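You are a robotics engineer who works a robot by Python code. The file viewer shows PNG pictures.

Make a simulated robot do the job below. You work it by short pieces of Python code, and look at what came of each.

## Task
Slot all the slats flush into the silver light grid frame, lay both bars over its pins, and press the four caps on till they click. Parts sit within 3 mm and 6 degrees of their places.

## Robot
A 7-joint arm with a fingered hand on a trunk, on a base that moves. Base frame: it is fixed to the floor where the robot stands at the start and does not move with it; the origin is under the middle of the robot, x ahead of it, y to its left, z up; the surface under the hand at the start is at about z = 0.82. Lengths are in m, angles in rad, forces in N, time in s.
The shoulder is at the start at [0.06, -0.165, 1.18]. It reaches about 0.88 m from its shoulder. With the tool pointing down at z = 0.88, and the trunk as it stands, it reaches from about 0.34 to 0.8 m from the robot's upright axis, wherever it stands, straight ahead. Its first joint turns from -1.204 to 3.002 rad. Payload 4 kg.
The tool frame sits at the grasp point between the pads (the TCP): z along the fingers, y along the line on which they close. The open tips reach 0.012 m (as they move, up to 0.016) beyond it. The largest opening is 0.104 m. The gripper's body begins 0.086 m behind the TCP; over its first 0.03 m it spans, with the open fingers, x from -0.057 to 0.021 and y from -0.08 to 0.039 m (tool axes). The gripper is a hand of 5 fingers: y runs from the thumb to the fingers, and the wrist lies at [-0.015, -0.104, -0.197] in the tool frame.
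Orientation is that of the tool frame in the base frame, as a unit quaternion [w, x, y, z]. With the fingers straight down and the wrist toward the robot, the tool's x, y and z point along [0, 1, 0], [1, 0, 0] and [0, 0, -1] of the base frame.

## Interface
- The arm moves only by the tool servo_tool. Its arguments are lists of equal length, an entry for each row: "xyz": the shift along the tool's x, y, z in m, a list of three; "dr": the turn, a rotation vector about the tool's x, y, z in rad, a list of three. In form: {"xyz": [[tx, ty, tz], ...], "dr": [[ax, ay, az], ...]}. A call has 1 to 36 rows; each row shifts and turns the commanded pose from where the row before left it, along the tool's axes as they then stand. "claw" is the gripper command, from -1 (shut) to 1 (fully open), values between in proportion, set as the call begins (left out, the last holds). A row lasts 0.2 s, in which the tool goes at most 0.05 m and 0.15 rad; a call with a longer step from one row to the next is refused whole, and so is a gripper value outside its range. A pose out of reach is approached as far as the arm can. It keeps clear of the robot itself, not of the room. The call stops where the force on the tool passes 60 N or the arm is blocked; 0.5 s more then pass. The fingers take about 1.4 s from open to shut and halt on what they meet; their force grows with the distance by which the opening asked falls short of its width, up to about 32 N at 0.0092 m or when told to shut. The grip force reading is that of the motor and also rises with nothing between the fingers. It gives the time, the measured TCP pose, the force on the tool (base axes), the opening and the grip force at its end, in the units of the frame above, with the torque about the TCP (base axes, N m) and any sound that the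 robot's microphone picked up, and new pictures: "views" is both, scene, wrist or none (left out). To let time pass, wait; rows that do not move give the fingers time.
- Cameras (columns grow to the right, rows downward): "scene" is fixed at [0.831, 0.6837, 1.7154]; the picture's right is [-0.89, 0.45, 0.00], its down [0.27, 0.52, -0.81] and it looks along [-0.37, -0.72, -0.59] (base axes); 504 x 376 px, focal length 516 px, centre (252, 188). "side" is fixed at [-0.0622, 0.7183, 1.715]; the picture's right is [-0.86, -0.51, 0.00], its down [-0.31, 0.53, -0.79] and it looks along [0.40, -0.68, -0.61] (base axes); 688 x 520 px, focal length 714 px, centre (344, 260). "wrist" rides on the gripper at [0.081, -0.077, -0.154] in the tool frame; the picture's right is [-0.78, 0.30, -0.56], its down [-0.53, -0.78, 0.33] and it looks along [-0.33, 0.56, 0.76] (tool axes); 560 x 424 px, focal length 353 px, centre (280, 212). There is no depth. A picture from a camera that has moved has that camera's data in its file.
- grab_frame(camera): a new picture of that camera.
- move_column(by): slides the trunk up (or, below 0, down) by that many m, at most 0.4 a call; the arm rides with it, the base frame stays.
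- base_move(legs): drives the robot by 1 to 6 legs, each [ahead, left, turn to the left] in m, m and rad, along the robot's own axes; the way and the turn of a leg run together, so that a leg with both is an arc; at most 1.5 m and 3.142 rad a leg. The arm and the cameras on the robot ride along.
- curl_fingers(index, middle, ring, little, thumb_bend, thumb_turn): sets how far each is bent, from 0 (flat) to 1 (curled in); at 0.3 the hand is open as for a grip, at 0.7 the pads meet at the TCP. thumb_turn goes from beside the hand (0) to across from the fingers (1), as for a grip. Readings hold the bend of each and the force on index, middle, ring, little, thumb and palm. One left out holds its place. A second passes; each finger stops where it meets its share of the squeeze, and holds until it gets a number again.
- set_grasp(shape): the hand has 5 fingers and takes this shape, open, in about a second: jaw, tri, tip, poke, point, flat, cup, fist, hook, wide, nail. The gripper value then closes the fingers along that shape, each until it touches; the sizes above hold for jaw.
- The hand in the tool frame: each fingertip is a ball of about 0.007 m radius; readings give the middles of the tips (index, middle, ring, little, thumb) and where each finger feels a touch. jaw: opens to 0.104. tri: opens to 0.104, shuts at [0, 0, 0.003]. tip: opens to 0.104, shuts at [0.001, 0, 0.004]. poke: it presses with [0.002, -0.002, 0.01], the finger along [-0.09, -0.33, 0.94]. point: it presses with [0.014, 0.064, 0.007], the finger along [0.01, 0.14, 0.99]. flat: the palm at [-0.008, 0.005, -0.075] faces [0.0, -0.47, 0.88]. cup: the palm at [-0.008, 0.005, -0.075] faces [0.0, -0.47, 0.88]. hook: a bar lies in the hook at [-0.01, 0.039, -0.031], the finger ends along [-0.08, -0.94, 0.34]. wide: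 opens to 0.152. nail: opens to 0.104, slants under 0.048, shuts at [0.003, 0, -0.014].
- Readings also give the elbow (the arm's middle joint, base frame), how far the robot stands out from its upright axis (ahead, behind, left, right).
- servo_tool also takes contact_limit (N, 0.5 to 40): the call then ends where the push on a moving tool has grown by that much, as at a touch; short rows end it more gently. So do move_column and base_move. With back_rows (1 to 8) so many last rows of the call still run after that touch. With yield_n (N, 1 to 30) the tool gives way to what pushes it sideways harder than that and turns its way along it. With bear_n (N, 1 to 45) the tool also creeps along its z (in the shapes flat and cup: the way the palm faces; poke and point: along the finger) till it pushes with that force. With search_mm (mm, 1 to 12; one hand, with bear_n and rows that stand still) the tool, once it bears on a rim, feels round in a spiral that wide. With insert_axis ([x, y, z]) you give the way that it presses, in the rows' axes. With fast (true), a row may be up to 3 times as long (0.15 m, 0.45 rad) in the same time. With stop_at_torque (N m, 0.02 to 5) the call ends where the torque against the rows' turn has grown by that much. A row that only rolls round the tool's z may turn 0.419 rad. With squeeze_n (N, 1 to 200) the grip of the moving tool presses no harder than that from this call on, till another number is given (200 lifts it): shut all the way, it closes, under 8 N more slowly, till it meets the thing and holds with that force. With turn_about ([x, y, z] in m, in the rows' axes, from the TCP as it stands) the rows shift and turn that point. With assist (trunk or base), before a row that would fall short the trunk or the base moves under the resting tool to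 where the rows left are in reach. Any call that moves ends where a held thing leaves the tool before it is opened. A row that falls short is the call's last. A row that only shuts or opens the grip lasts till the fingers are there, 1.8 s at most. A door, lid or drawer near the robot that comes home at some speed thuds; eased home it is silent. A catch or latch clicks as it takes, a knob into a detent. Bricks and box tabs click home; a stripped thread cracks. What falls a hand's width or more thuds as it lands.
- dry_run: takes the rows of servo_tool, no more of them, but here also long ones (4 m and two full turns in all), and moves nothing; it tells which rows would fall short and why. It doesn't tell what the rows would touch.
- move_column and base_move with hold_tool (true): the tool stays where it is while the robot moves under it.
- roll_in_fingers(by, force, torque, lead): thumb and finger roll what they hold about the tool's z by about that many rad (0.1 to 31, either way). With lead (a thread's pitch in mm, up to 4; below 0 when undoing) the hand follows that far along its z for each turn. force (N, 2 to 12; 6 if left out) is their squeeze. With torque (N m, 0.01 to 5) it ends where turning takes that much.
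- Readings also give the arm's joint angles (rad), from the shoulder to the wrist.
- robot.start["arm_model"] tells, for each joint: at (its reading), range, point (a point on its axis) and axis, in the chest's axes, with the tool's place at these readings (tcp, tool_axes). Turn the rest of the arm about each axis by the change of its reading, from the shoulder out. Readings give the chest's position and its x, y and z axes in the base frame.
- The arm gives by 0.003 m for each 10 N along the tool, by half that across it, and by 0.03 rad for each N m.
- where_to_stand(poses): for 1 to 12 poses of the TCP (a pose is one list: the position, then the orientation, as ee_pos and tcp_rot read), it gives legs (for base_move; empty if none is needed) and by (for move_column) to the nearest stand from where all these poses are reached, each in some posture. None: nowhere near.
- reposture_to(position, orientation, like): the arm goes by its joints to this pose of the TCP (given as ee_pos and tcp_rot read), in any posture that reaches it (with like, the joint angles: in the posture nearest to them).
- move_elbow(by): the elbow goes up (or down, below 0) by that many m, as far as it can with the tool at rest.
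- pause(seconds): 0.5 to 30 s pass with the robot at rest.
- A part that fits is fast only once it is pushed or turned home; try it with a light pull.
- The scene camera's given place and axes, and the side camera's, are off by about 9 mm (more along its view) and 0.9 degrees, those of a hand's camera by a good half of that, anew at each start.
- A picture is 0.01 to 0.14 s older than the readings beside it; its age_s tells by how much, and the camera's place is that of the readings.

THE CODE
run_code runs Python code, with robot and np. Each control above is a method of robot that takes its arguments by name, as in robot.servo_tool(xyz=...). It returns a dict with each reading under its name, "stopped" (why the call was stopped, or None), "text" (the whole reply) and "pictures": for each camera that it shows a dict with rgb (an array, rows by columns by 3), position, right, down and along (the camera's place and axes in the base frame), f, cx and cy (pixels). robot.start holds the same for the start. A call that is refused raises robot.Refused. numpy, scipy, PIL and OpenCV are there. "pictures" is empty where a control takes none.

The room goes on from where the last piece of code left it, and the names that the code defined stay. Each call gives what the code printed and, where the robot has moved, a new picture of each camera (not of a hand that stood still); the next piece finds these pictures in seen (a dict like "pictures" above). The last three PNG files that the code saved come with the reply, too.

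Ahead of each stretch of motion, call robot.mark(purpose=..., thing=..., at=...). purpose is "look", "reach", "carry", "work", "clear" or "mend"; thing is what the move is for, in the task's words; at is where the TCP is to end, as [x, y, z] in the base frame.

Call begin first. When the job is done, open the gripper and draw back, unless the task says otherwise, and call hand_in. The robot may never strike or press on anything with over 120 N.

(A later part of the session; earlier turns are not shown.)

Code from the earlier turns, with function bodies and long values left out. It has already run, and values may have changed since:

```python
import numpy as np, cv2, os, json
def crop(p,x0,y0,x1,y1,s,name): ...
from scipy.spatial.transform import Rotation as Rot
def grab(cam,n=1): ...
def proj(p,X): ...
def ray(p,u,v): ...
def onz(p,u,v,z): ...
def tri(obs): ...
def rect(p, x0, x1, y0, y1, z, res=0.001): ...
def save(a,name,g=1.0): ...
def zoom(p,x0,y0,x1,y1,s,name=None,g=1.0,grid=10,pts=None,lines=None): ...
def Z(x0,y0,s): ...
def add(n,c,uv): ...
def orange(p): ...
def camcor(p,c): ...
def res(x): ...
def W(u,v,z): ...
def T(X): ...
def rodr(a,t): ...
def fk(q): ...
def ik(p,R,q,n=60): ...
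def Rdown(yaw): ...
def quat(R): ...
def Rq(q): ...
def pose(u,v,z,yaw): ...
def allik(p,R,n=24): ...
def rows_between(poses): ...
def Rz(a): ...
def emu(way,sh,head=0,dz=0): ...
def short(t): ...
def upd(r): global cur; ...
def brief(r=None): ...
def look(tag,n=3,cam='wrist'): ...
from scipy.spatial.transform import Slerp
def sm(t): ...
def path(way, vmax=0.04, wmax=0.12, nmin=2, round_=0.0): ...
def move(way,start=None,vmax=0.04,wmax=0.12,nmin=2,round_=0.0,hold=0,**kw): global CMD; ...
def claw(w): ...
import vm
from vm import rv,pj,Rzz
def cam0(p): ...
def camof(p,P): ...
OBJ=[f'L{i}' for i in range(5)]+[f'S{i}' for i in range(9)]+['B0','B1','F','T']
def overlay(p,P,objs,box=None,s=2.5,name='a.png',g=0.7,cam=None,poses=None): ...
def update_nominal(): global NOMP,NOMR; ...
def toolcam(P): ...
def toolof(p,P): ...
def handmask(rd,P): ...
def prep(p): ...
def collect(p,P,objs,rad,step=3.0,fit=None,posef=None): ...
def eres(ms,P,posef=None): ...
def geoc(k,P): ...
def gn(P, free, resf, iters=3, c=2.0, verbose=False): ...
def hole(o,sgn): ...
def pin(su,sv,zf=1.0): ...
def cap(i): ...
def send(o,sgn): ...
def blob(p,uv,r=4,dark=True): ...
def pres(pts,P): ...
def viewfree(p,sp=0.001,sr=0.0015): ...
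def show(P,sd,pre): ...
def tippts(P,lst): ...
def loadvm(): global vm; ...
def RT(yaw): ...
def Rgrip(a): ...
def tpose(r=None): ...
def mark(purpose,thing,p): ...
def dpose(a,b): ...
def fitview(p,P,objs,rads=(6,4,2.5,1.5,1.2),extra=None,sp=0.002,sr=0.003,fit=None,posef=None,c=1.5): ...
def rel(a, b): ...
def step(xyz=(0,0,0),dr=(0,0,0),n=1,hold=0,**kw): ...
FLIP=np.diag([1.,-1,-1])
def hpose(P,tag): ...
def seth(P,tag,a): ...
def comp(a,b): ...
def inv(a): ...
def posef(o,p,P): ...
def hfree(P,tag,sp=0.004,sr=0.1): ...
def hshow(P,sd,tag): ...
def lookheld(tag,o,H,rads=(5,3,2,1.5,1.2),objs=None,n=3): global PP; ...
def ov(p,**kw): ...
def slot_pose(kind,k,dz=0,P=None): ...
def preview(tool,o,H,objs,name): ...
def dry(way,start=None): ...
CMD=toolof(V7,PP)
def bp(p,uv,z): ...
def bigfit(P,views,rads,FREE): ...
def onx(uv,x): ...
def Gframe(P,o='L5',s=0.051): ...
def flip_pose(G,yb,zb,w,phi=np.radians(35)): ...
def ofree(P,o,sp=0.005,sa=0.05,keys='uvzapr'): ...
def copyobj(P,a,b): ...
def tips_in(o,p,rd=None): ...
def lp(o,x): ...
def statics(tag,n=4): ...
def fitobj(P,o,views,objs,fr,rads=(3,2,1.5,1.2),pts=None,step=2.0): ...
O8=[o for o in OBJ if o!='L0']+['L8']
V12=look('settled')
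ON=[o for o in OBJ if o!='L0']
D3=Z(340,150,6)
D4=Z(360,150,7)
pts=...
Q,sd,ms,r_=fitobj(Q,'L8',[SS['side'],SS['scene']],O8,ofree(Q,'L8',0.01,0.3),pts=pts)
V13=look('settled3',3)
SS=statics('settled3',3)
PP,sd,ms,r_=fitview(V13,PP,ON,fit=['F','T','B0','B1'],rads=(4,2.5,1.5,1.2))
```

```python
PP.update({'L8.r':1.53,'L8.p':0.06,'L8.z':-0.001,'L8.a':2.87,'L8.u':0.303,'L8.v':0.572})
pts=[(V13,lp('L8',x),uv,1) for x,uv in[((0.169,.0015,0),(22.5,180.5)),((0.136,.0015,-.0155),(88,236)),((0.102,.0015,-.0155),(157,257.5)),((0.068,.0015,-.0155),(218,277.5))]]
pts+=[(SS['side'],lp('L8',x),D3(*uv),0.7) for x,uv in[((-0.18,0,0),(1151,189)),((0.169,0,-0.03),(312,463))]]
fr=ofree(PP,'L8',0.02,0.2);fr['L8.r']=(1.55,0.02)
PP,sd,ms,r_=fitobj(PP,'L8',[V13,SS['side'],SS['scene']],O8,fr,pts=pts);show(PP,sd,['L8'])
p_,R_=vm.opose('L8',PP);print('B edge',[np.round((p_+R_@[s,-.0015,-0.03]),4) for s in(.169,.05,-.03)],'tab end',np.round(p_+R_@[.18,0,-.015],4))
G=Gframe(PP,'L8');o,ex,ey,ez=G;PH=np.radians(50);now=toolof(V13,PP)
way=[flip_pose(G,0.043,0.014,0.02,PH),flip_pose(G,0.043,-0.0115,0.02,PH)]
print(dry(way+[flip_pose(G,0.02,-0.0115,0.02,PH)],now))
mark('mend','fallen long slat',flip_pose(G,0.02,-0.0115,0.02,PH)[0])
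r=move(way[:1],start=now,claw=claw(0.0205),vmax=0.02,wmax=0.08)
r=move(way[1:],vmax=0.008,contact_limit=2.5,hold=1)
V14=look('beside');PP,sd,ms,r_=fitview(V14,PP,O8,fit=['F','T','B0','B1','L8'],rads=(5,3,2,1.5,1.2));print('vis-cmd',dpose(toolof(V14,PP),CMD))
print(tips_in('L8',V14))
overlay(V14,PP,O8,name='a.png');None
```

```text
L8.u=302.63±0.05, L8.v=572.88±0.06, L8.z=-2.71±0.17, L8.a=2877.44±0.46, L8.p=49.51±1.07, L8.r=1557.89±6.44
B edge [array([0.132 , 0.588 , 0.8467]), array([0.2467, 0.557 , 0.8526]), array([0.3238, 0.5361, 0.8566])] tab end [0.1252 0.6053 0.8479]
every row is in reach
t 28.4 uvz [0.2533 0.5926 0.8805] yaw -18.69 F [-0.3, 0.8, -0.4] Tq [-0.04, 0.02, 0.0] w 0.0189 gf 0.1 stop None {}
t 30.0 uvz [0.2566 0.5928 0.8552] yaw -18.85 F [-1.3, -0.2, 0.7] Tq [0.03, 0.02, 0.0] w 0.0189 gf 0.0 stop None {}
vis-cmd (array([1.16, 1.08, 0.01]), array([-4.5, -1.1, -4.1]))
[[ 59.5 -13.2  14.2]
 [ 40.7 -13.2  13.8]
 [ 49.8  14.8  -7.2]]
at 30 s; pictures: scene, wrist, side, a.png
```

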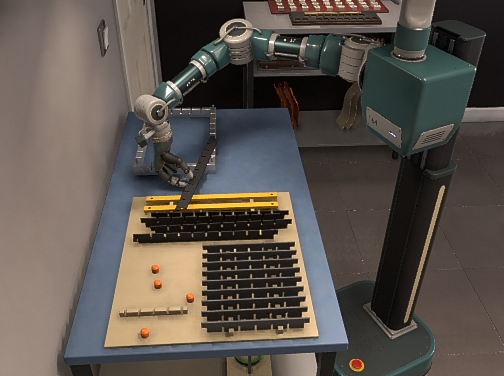

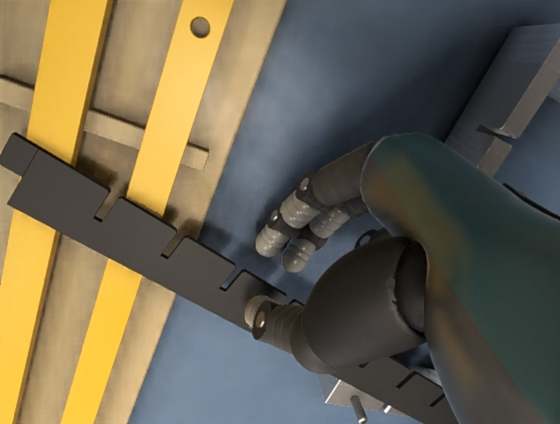

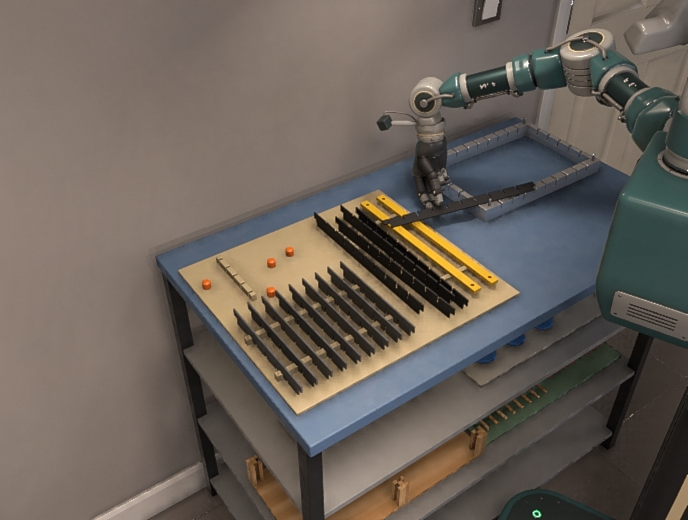

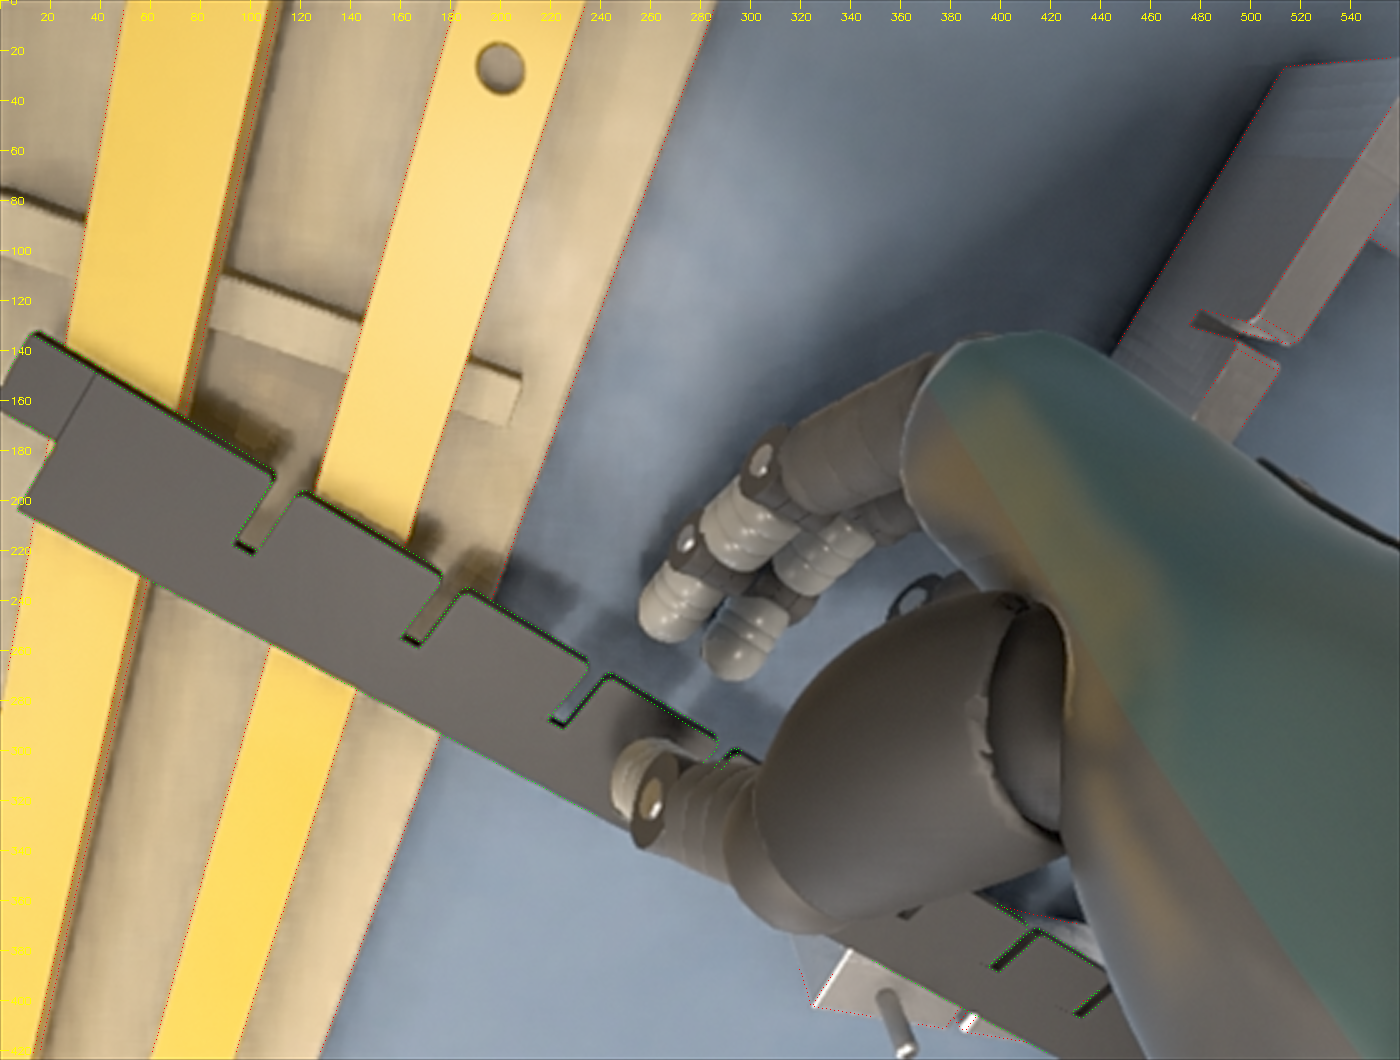

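```python
now=CMD;p1=now[0]-0.025*ey+0.0008*ex
r=move([(p1,now[1])],vmax=0.007,contact_limit=2.5)
r=move([(p1+0.0085*ez,now[1])],vmax=0.004,hold=1)
V15=look('under2',2);SS=statics('under2',2);copyobj(PP,'L8','L9');O9=[o for o in OBJ if o!='L0']+['L9']
PP,sd,ms,r_=fitview(V15,PP,O9,fit=['F','T','B0','B1'],rads=(4,2.5,1.5,1.2))
PP['L9.r']=1.33;PP['L9.z']+=0.007;PP['L9.p']=0.04
overlay(V15,PP,O9,box=(0,60,480,424),s=3,name='a.png');None
```

```text
t 31.8 uvz [0.2459 0.5684 0.8546] yaw -18.85 F [-0.9, 0.2, 0.0] Tq [-0.04, 0.02, 0.03] w 0.0189 gf 0.0 stop None {}
t 33.2 uvz [0.2465 0.5685 0.8637] yaw -18.85 F [-0.9, 1.1, -0.7] Tq [-0.01, 0.0, -0.02] w 0.019 gf 0.0 stop None {}
at 33 s; pictures: scene, wrist, side, a.png
```

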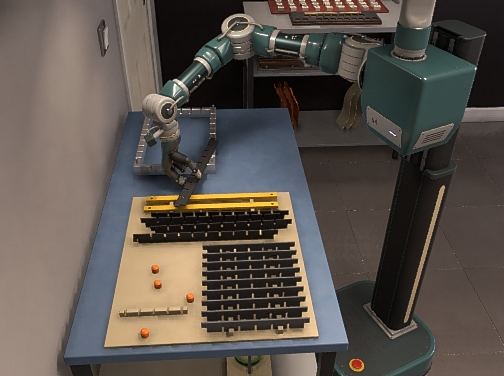

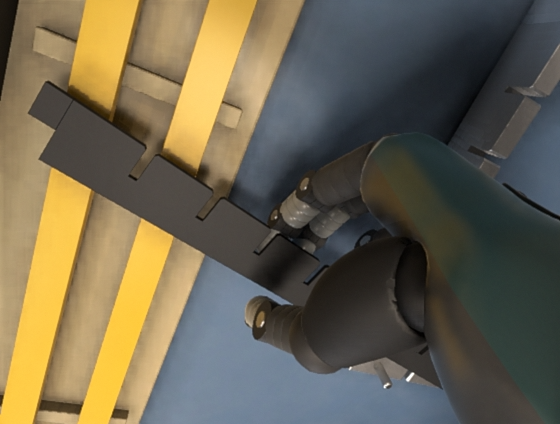

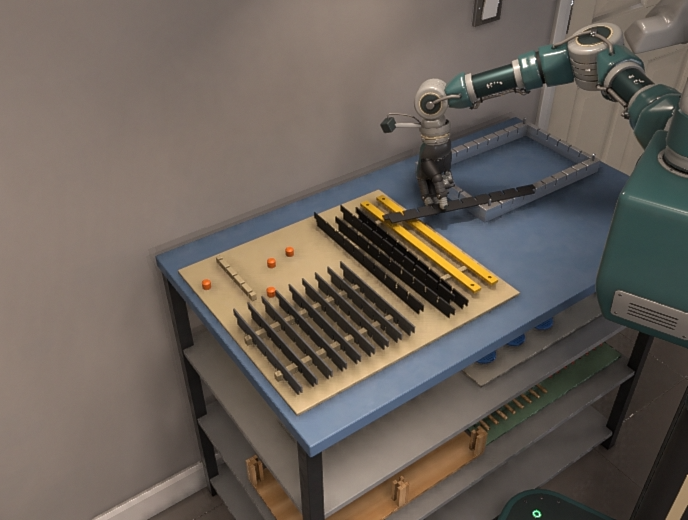

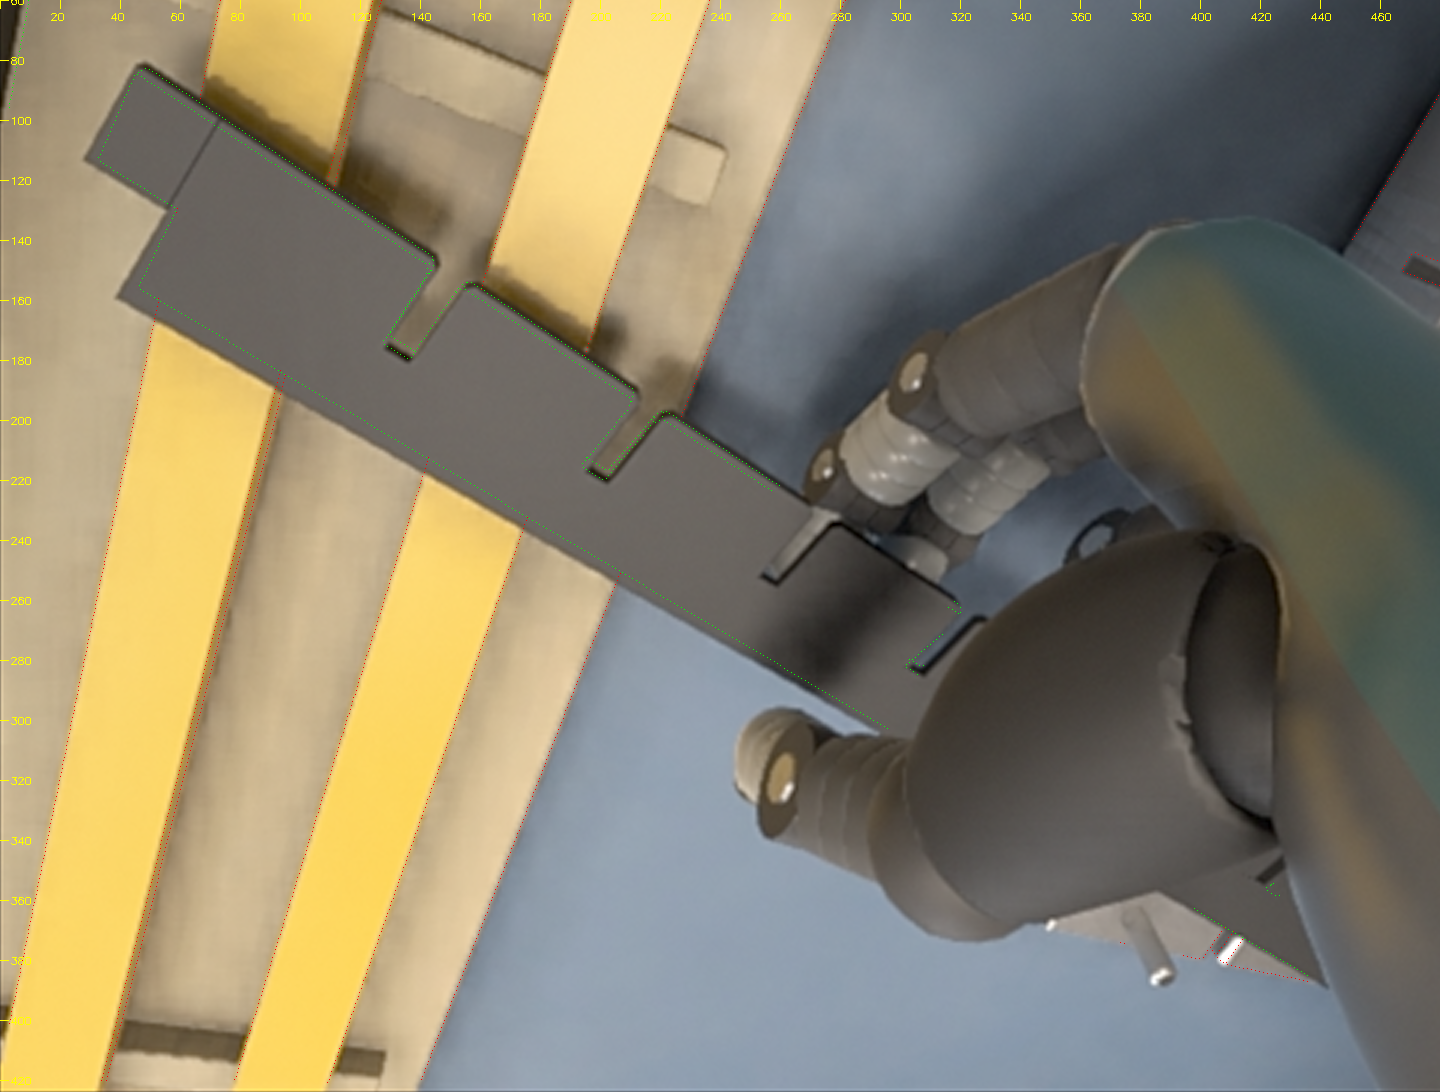

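```python
PP,sd,ms,r_=fitobj(PP,'L9',[V15,SS['side'],SS['scene']],O9,ofree(PP,'L9',0.006,0.3),rads=(6,5,4,3,2,1.5,1.2));show(PP,sd,['L9'])
print(tips_in('L9',V15))
a=rel(toolof(V15,PP),vm.opose('L9',PP));print(np.round(a[0]*1000,1),np.round(Rot.from_matrix(a[1]@FLIP).as_euler('xyz'),3))
p_,R_=vm.opose('L9',PP);print('B edge',[np.round((p_+R_@[s,-.0015,-0.03]),4) for s in(.169,.05,-.03,-.1)])
print('pin in slat frame',np.round(R_.T@(pin(-1,-1,0.1)(PP)-p_)*1000,1))
overlay(V15,PP,O9,box=(0,60,480,424),s=2,name='a.png');None
```

```text
L9.u=303.15±0.04, L9.v=572.62±0.06, L9.z=0.22±0.14, L9.a=2867.24±0.48, L9.p=-1.39±0.88, L9.r=1512.51±4.25
[[ 61.3 -10.9 -12. ]
 [ 42.5  -9.9 -12.2]
 [ 52.8  18.5 -32.1]]
[-52.4  17.8  -9.9] [ 0.636  0.038 -0.036]
B edge [array([0.1324, 0.5897, 0.8569]), array([0.2469, 0.5574, 0.8567]), array([0.3239, 0.5357, 0.8566]), array([0.3913, 0.5168, 0.8565])]
pin in slat frame [-52.    0.5 -38.4]
at 33 s; pictures: a.png
```

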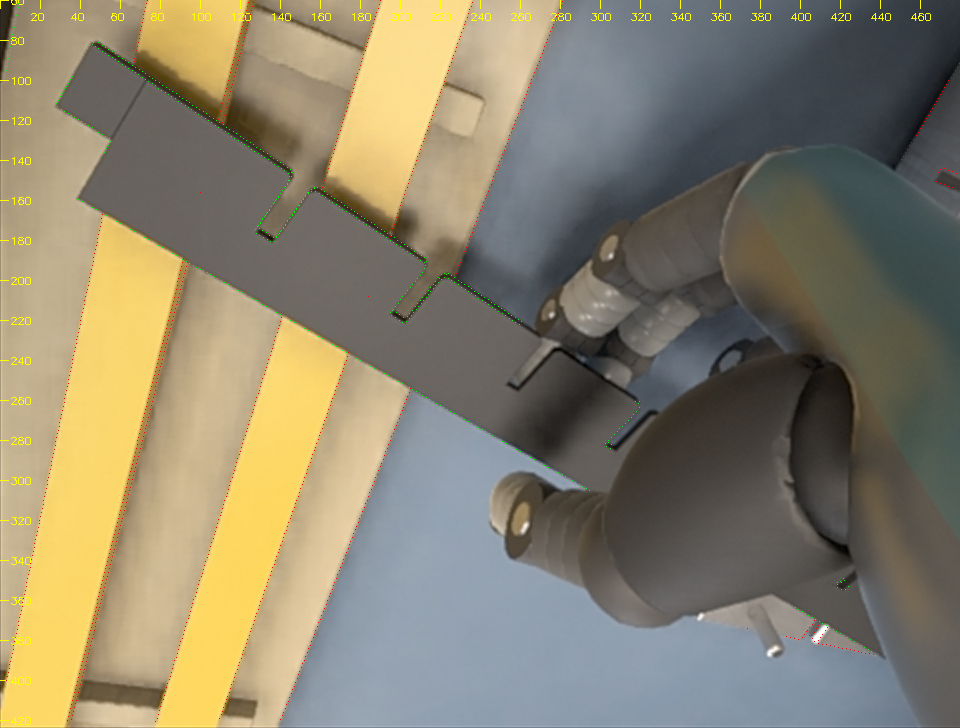

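```python
r=move([(CMD[0]+0.0015*ey+[0,0,0.0042],CMD[1])],nmin=1,vmax=0.01)
r=step(claw=-1,squeeze_n=20,hold=1);print(r['finger forces'],r['fingertips'],r.get('touch'))
V16=look('pinch2',2);SS=statics('pinch2',2)
PP,sd,ms,r_=fitview(V16,PP,O9,fit=['F','T','B0','B1'],rads=(4,2.5,1.5,1.2))
Hg=(np.array([-0.0524,0.0035,-0.011]),rv([0,0,-0.03])@rv([0.17,0,0])@FLIP)
overlay(V16,PP,O9,poses={'L9':comp(toolof(V16,PP),Hg)},box=(0,60,480,424),s=3,name='a.png');None
```

```text
t 33.8 uvz [0.2464 0.5703 0.8674] yaw -18.85 F [0.0, 0.8, -0.7] Tq [0.03, -0.01, -0.05] w 0.019 gf 0.0 stop None {}
t 35.5 uvz [0.2465 0.5703 0.8672] yaw -18.83 F [0.4, -0.7, 0.5] Tq [-0.04, 0.0, 0.01] w 0.0 gf 20.1 stop None {}
[10.1, 8.7, 0.0, 0.1, 18.8, 0.1] [[0.011, 0.0061, 0.0039], [-0.0074, 0.0063, 0.0031], [-0.0241, -0.0074, -0.0608], [-0.0363, -0.0083, -0.0673], [-0.0006, -0.0056, 0.0032]] [[0.0093, 0.0014, 0.0031], [-0.0086, 0.0015, 0.003], None, None, [0.001, -0.0012, 0.0028]]
at 36 s; pictures: scene, wrist, side, a.png
```

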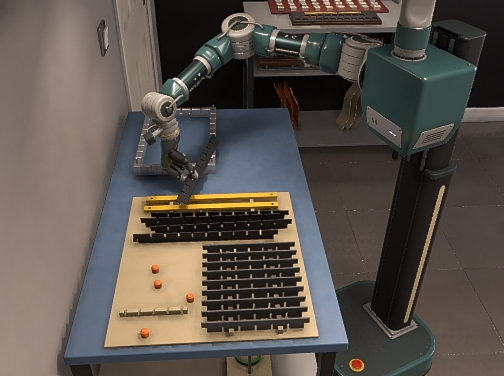

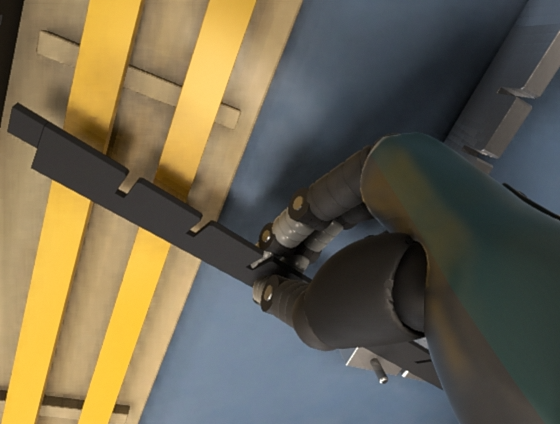

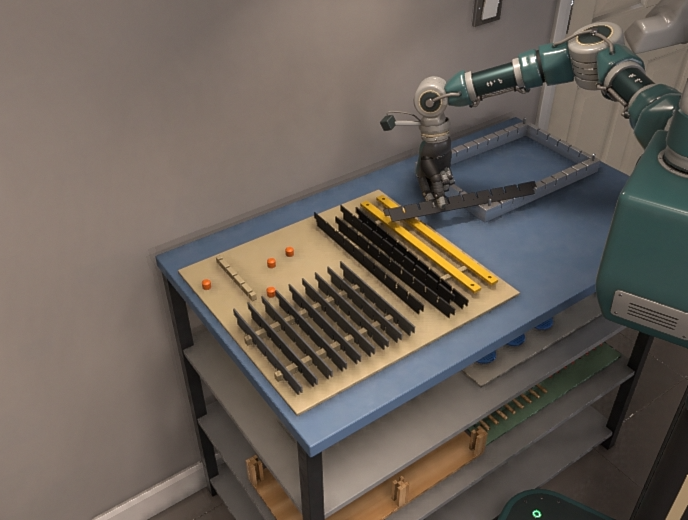

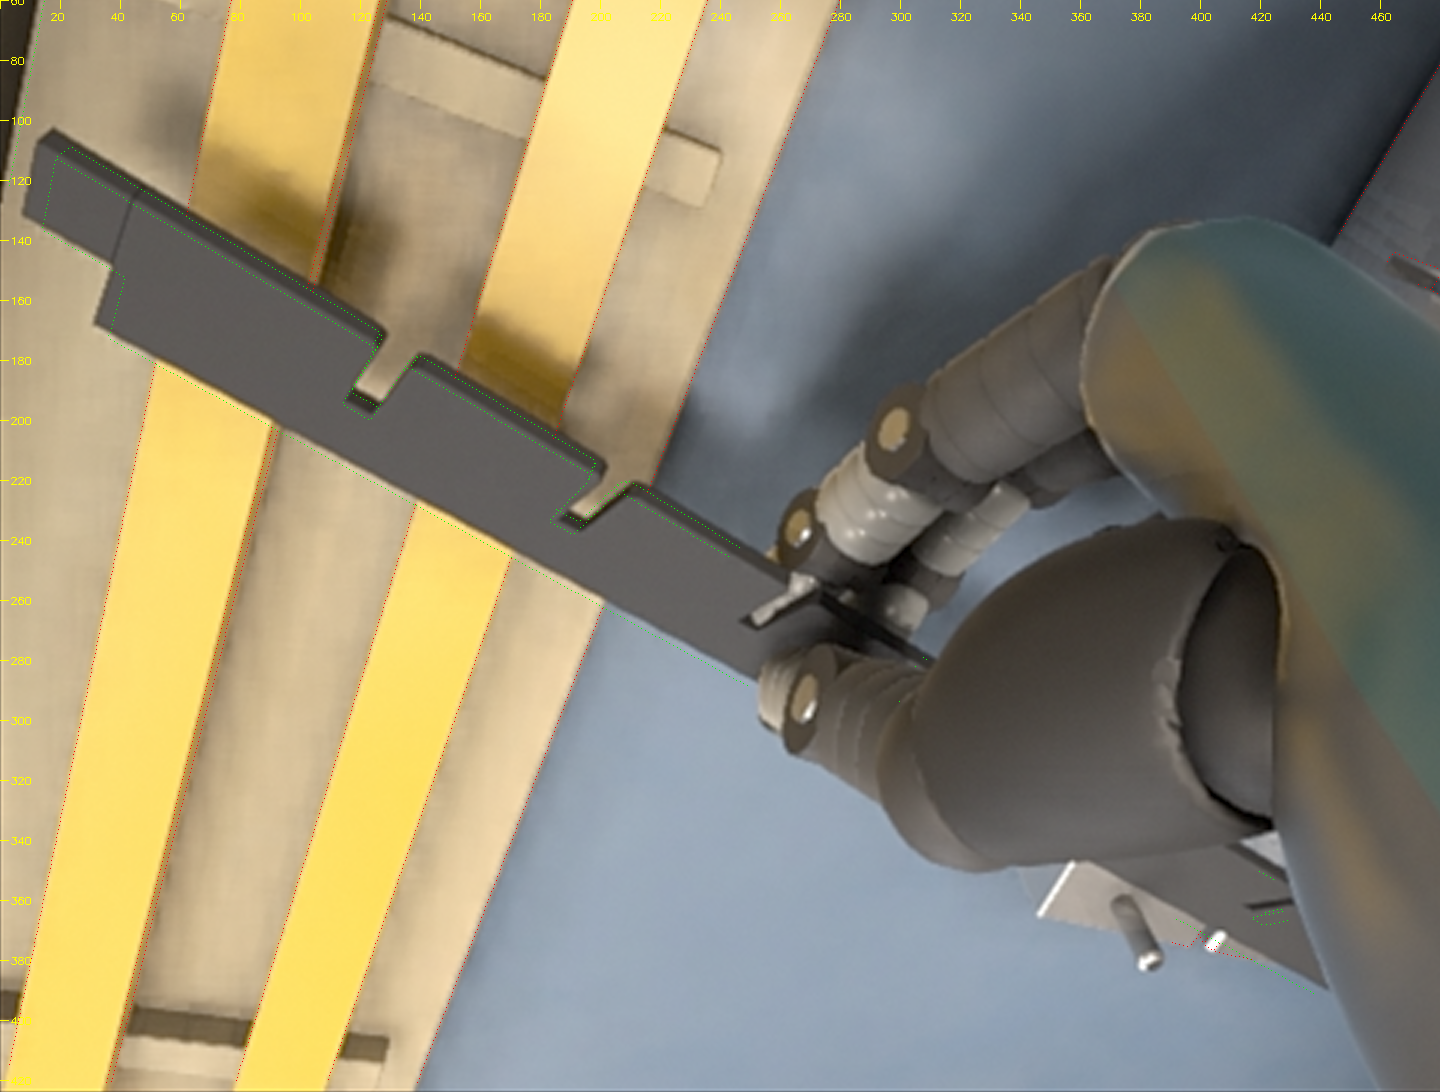

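```python
def fitheld(p,o,H0,objs,SS=None,rads=(5,3,2,1.5,1.2),scene_fit=None,sp=0.003,sr=0.05,vsp=0.002,vsr=0.003,step=2.0,quiet=False):
    global PP
    tag=p['tag'];p['held']=o;p['htag']=tag;seth(PP,tag,H0)
    for s in (SS or {}).values(): s['held']=o;s['htag']=tag;s['wv']=p
    fr=viewfree(p,vsp,vsr);fr.update(hfree(PP,tag,sp,sr));p['SS']=SS
    for rad in rads:
        ms=collect(p,PP,objs,rad,fit=[o],step=step,posef=posef)+collect(p,PP,objs,rad,fit=scene_fit or [x for x in objs if x!=o],posef=posef)
        for s in (SS or {}).values(): ms+=collect(s,PP,objs,min(rad,1.5),fit=[o],step=2.5,posef=posef)
        PP,sd,r=gn(PP,fr,lambda P:(lambda a:(a,len(a)))(eres(ms,P,posef)*0.5),1,c=1.5*max(1,rad/2))
    if not quiet:
        hshow(PP,sd,tag);print('  view',' '.join(f"{PP[f'{tag}.{j}']*1000:.1f}±{sd[f'{tag}.{j}']*1000:.1f}" for j in range(6)),'| vis-cmd',dpose(toolof(p,PP),CMD),{q['o']+q['p']['cam'][:2]:len(q['E']) for q in ms},'med',np.round(np.median(np.abs(r)),2))
    return hpose(PP,tag)
H=fitheld(V16,'L9',Hg,O9,SS,rads=(7,5,4,3,2,1.5,1.2),scene_fit=['F','T','B0','B1'],sr=0.1)
p_,R_=comp(toolof(V16,PP),H);print('B edge',[np.round((p_+R_@[s,-.0015,-0.03]),4) for s in(.169,.05,-.03,-.1,-.169)])
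ov(V16,objs=O9,box=(0,60,480,424),s=3,name='a.png')
now=toolof(V16,PP);tg=comp(slot_pose('L',-2,0.07),inv(H));print(dry([(now[0]+[0,0,0.05],now[1]),tg,comp(slot_pose('L',-2,0.0),inv(H))],now))
```

```text
pinch2 in hand: x=-52.75±0.04 y=4.12±0.12 z=-11.65±0.23 roll=135.42±1.67 pitch=47.90±1.50 yaw=-56.15±0.72
  view -0.6±0.2 -0.9±0.4 1.8±0.1 -1.2±1.1 3.8±1.2 -1.7±0.3 | vis-cmd (array([-0.15,  0.36, -0.88]), array([-3.2, -0.6, -5. ])) {'L9wr': 306, 'Fwr': 77, 'Twr': 137, 'B0wr': 243, 'B1wr': 258, 'L9sc': 41, 'L9si': 82} med 0.13
B edge [array([0.131 , 0.5877, 0.8626]), array([0.2457, 0.556 , 0.8599]), array([0.3228, 0.5346, 0.8581]), array([0.3902, 0.516 , 0.8565]), array([0.4567, 0.4976, 0.8549])]
every row is in reach
at 36 s; pictures: scene, wrist, side, a.png
```

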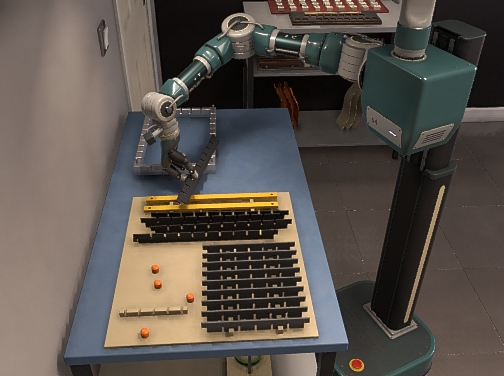

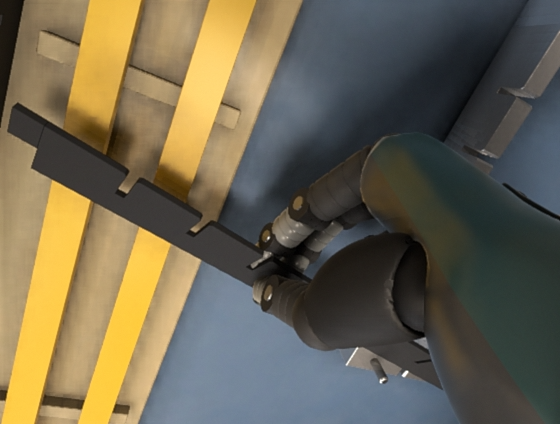

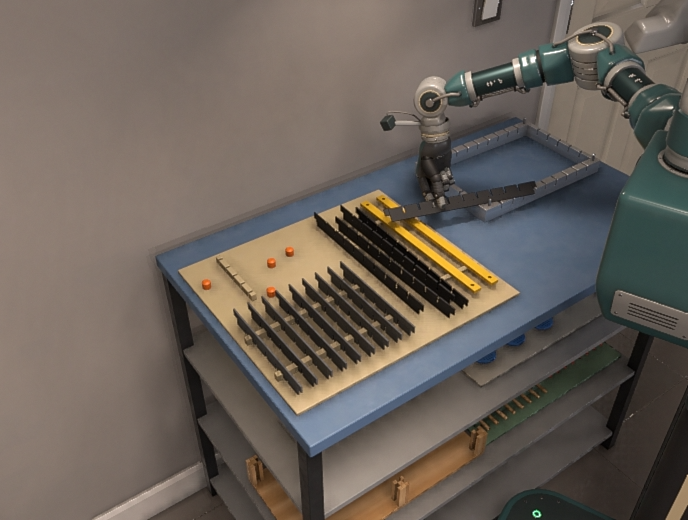

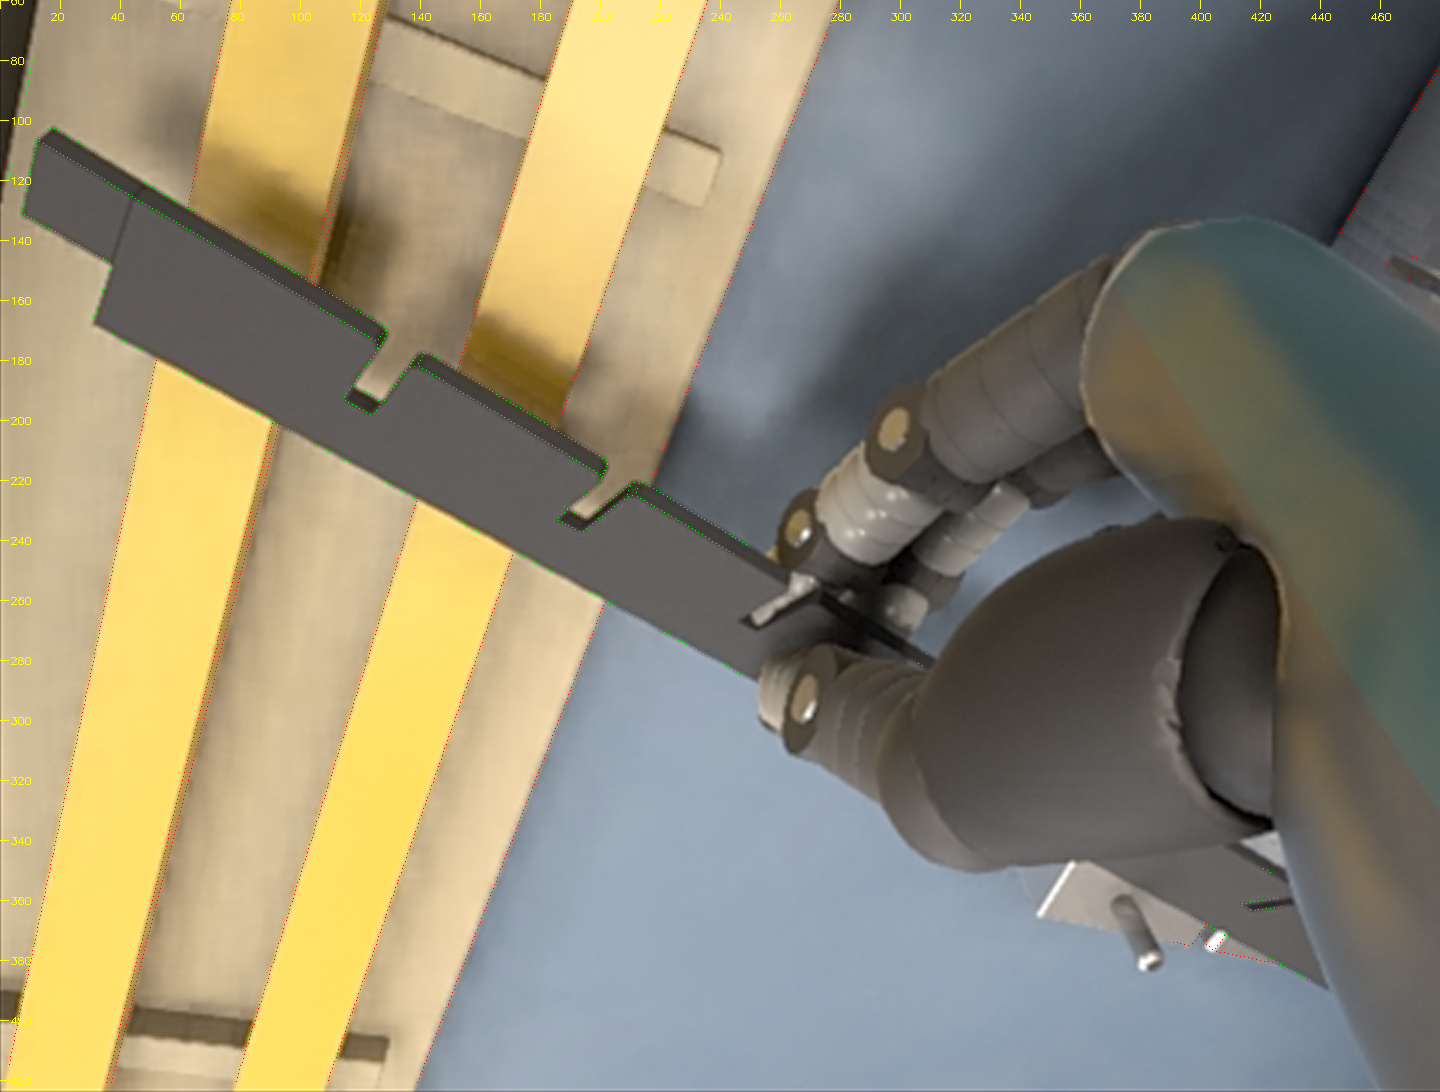

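```python
def between(a,b,t,tp=None): return a[0]+(b[0]-a[0])*(t if tp is None else tp),Slerp([0,1],Rot.from_matrix([a[1],b[1]]))(t).as_matrix()
mark('carry','first long slat',comp(slot_pose('L',-2,0.0),inv(H))[0])
w1=(now[0]+[0,0,0.025],now[1]);w2=(now[0]+[0.01,0,0.055],between(now,tg,0.3)[1])
r=move([w1,w2],start=now,vmax=0.015,wmax=0.08,round_=1);print(r['finger forces'],r.get('touch'))
V17=look('lift2',2);SS=statics('lift2',2)
H2=fitheld(V17,'L9',H,O9,SS,rads=(7,5,4,3,2,1.5,1.2),scene_fit=['F','T','B0','B1'])
ov(V17,objs=O9,box=(0,0,560,424),s=2.5,name='a.png')
```

```text
t 37.7 uvz [0.2575 0.5702 0.9231] yaw -13.11 F [0.6, 0.2, 0.5] Tq [0.01, 0.0, 0.0] w 0.0 gf 19.8 stop None {}
[9.6, 9.4, 0.1, 0.0, 18.7, 0.0] [[0.009, 0.0014, 0.0033], [-0.0085, 0.0023, 0.0034], None, None, [0.001, -0.0017, 0.0023]]
lift2 in hand: x=-53.11±0.04 y=5.99±0.12 z=-10.02±0.21 roll=131.20±1.69 pitch=75.59±1.35 yaw=-89.69±0.68
  view -1.8±0.3 1.4±0.4 0.2±0.2 -4.8±1.3 1.4±1.1 -2.0±0.3 | vis-cmd (array([0.37, 1.21, 0.88]), array([0.6, 0.4, 0.4])) {'L9wr': 307, 'Fwr': 130, 'Twr': 136, 'B0wr': 213, 'B1wr': 272, 'L9sc': 40, 'L9si': 114} med 0.13
at 38 s; pictures: scene, wrist, side, a.png
```

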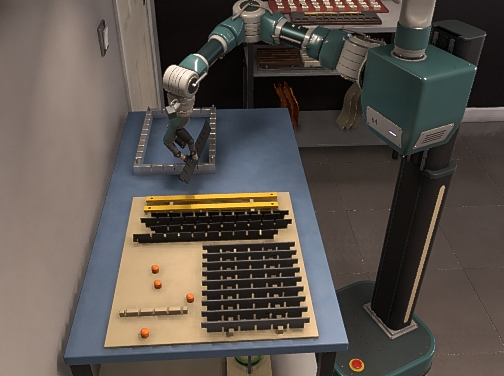

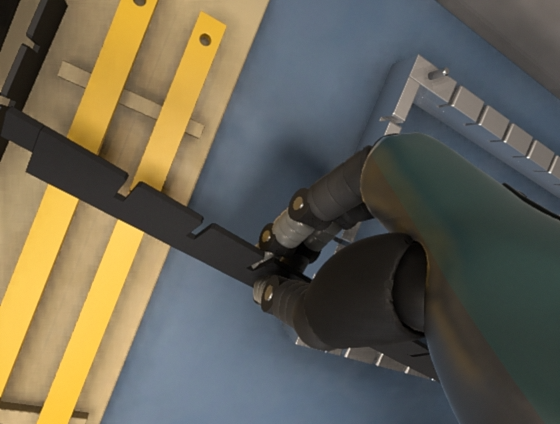

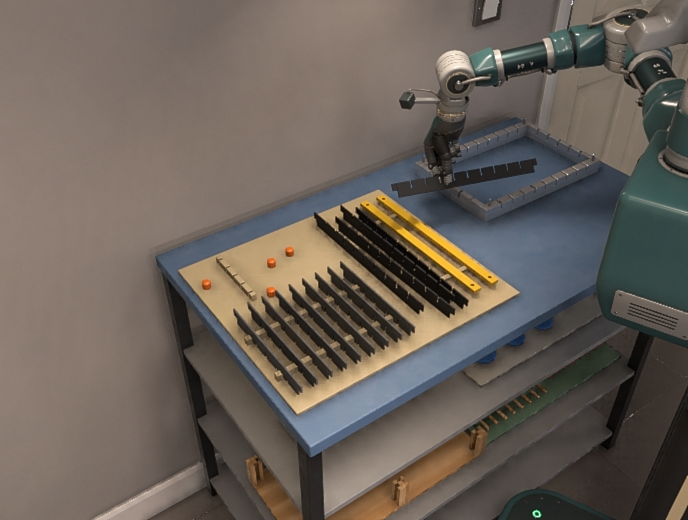

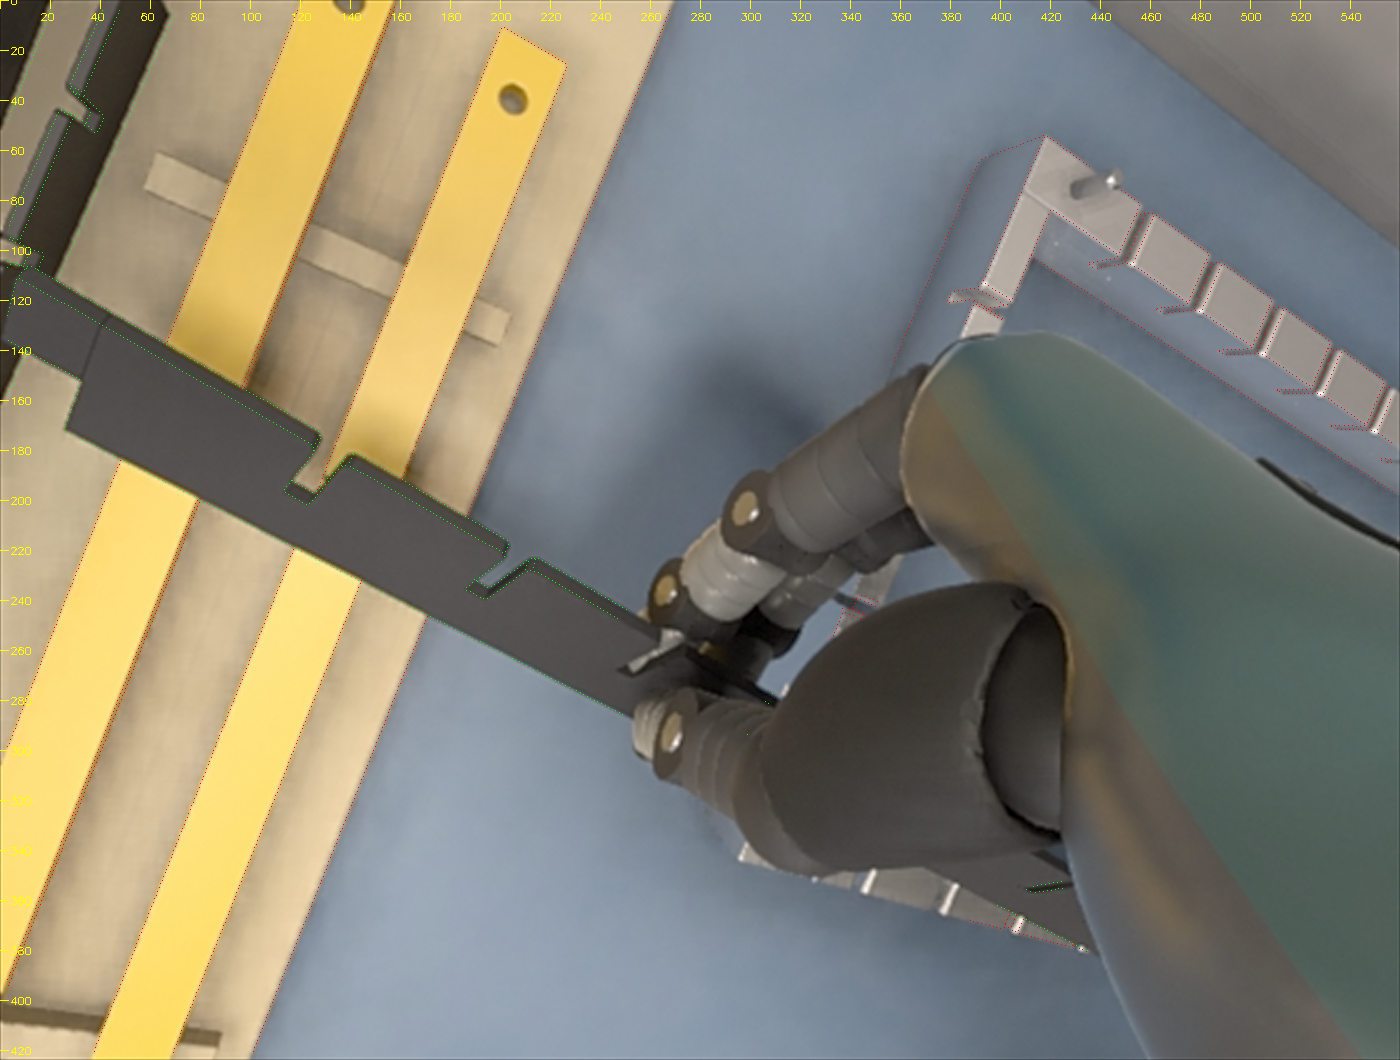

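```python
H=H2;now=toolof(V17,PP);tg=comp(slot_pose('L',-2,0.07),inv(H))
r=move([tg],start=now,vmax=0.03,wmax=0.09,hold=1);print(r['joint angles'],r['finger forces'],r.get('touch'))
V18=look('hovF0',3);SS=statics('hovF0',3)
H2=fitheld(V18,'L9',H,O9,SS,rads=(9,7,5,4,3,2,1.5,1.2),scene_fit=['F'])
def report(p,kind,k,H,tag=''):
    a=rel(slot_pose(kind,k),comp(toolof(p,PP),H));L=PP['LL' if kind=='L' else 'SL']/2-0.005
    e=Rot.from_matrix(a[1]).as_euler('xyz')
    print('  vs slot: centre',np.round(a[0]*1000,2),'rpy',np.round(e*1000,1),'tab bottoms +x',np.round((a[0]+a[1]@[L,0,-0.015])*1000,2),'-x',np.round((a[0]+a[1]@[-L,0,-0.015])*1000,2));return a
report(V18,'L',-2,H2)
ov(V18,objs=O9,box=(0,0,560,424),s=2.5,name='a.png');ov(SS['side'],objs=O9,box=(400,100,620,230),s=6,name='b.png')
```

```text
t 41.0 uvz [0.4533 0.5671 0.9128] yaw -5.39 F [0.0, 0.7, 0.4] Tq [0.01, -0.01, 0.03] w 0.0 gf 19.9 stop None {}
[1.901, 1.81, -2.131, 2.162, -2.517, 1.04, -2.004] [9.8, 8.8, 0.0, 0.1, 18.7, 0.0] [[0.0099, 0.0013, 0.0031], [-0.0074, 0.0016, 0.0033], None, None, [0.0009, -0.0019, 0.003]]
hovF0 in hand: x=-53.25±0.04 y=5.50±0.17 z=-9.23±0.34 roll=130.65±1.57 pitch=89.74±2.32 yaw=-79.22±1.09
  view -0.8±0.3 0.2±0.2 0.6±0.3 0.9±1.1 0.0±1.2 -0.8±0.7 | vis-cmd (array([-2.23,  3.81,  0.  ]), array([ 2.8, -3.8,  2.2])) {'L9wr': 330, 'Fwr': 375, 'L9sc': 32, 'L9si': 81} med 0.21
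  vs slot: centre [ 2.15 -3.47 69.37] rpy [ -4.2 -11.6  -6.2] tab bottoms +x [177.1   -4.62  56.4 ] -x [-172.45   -2.45   52.34]
at 41 s; pictures: scene, wrist, side, a.png, b.png
```

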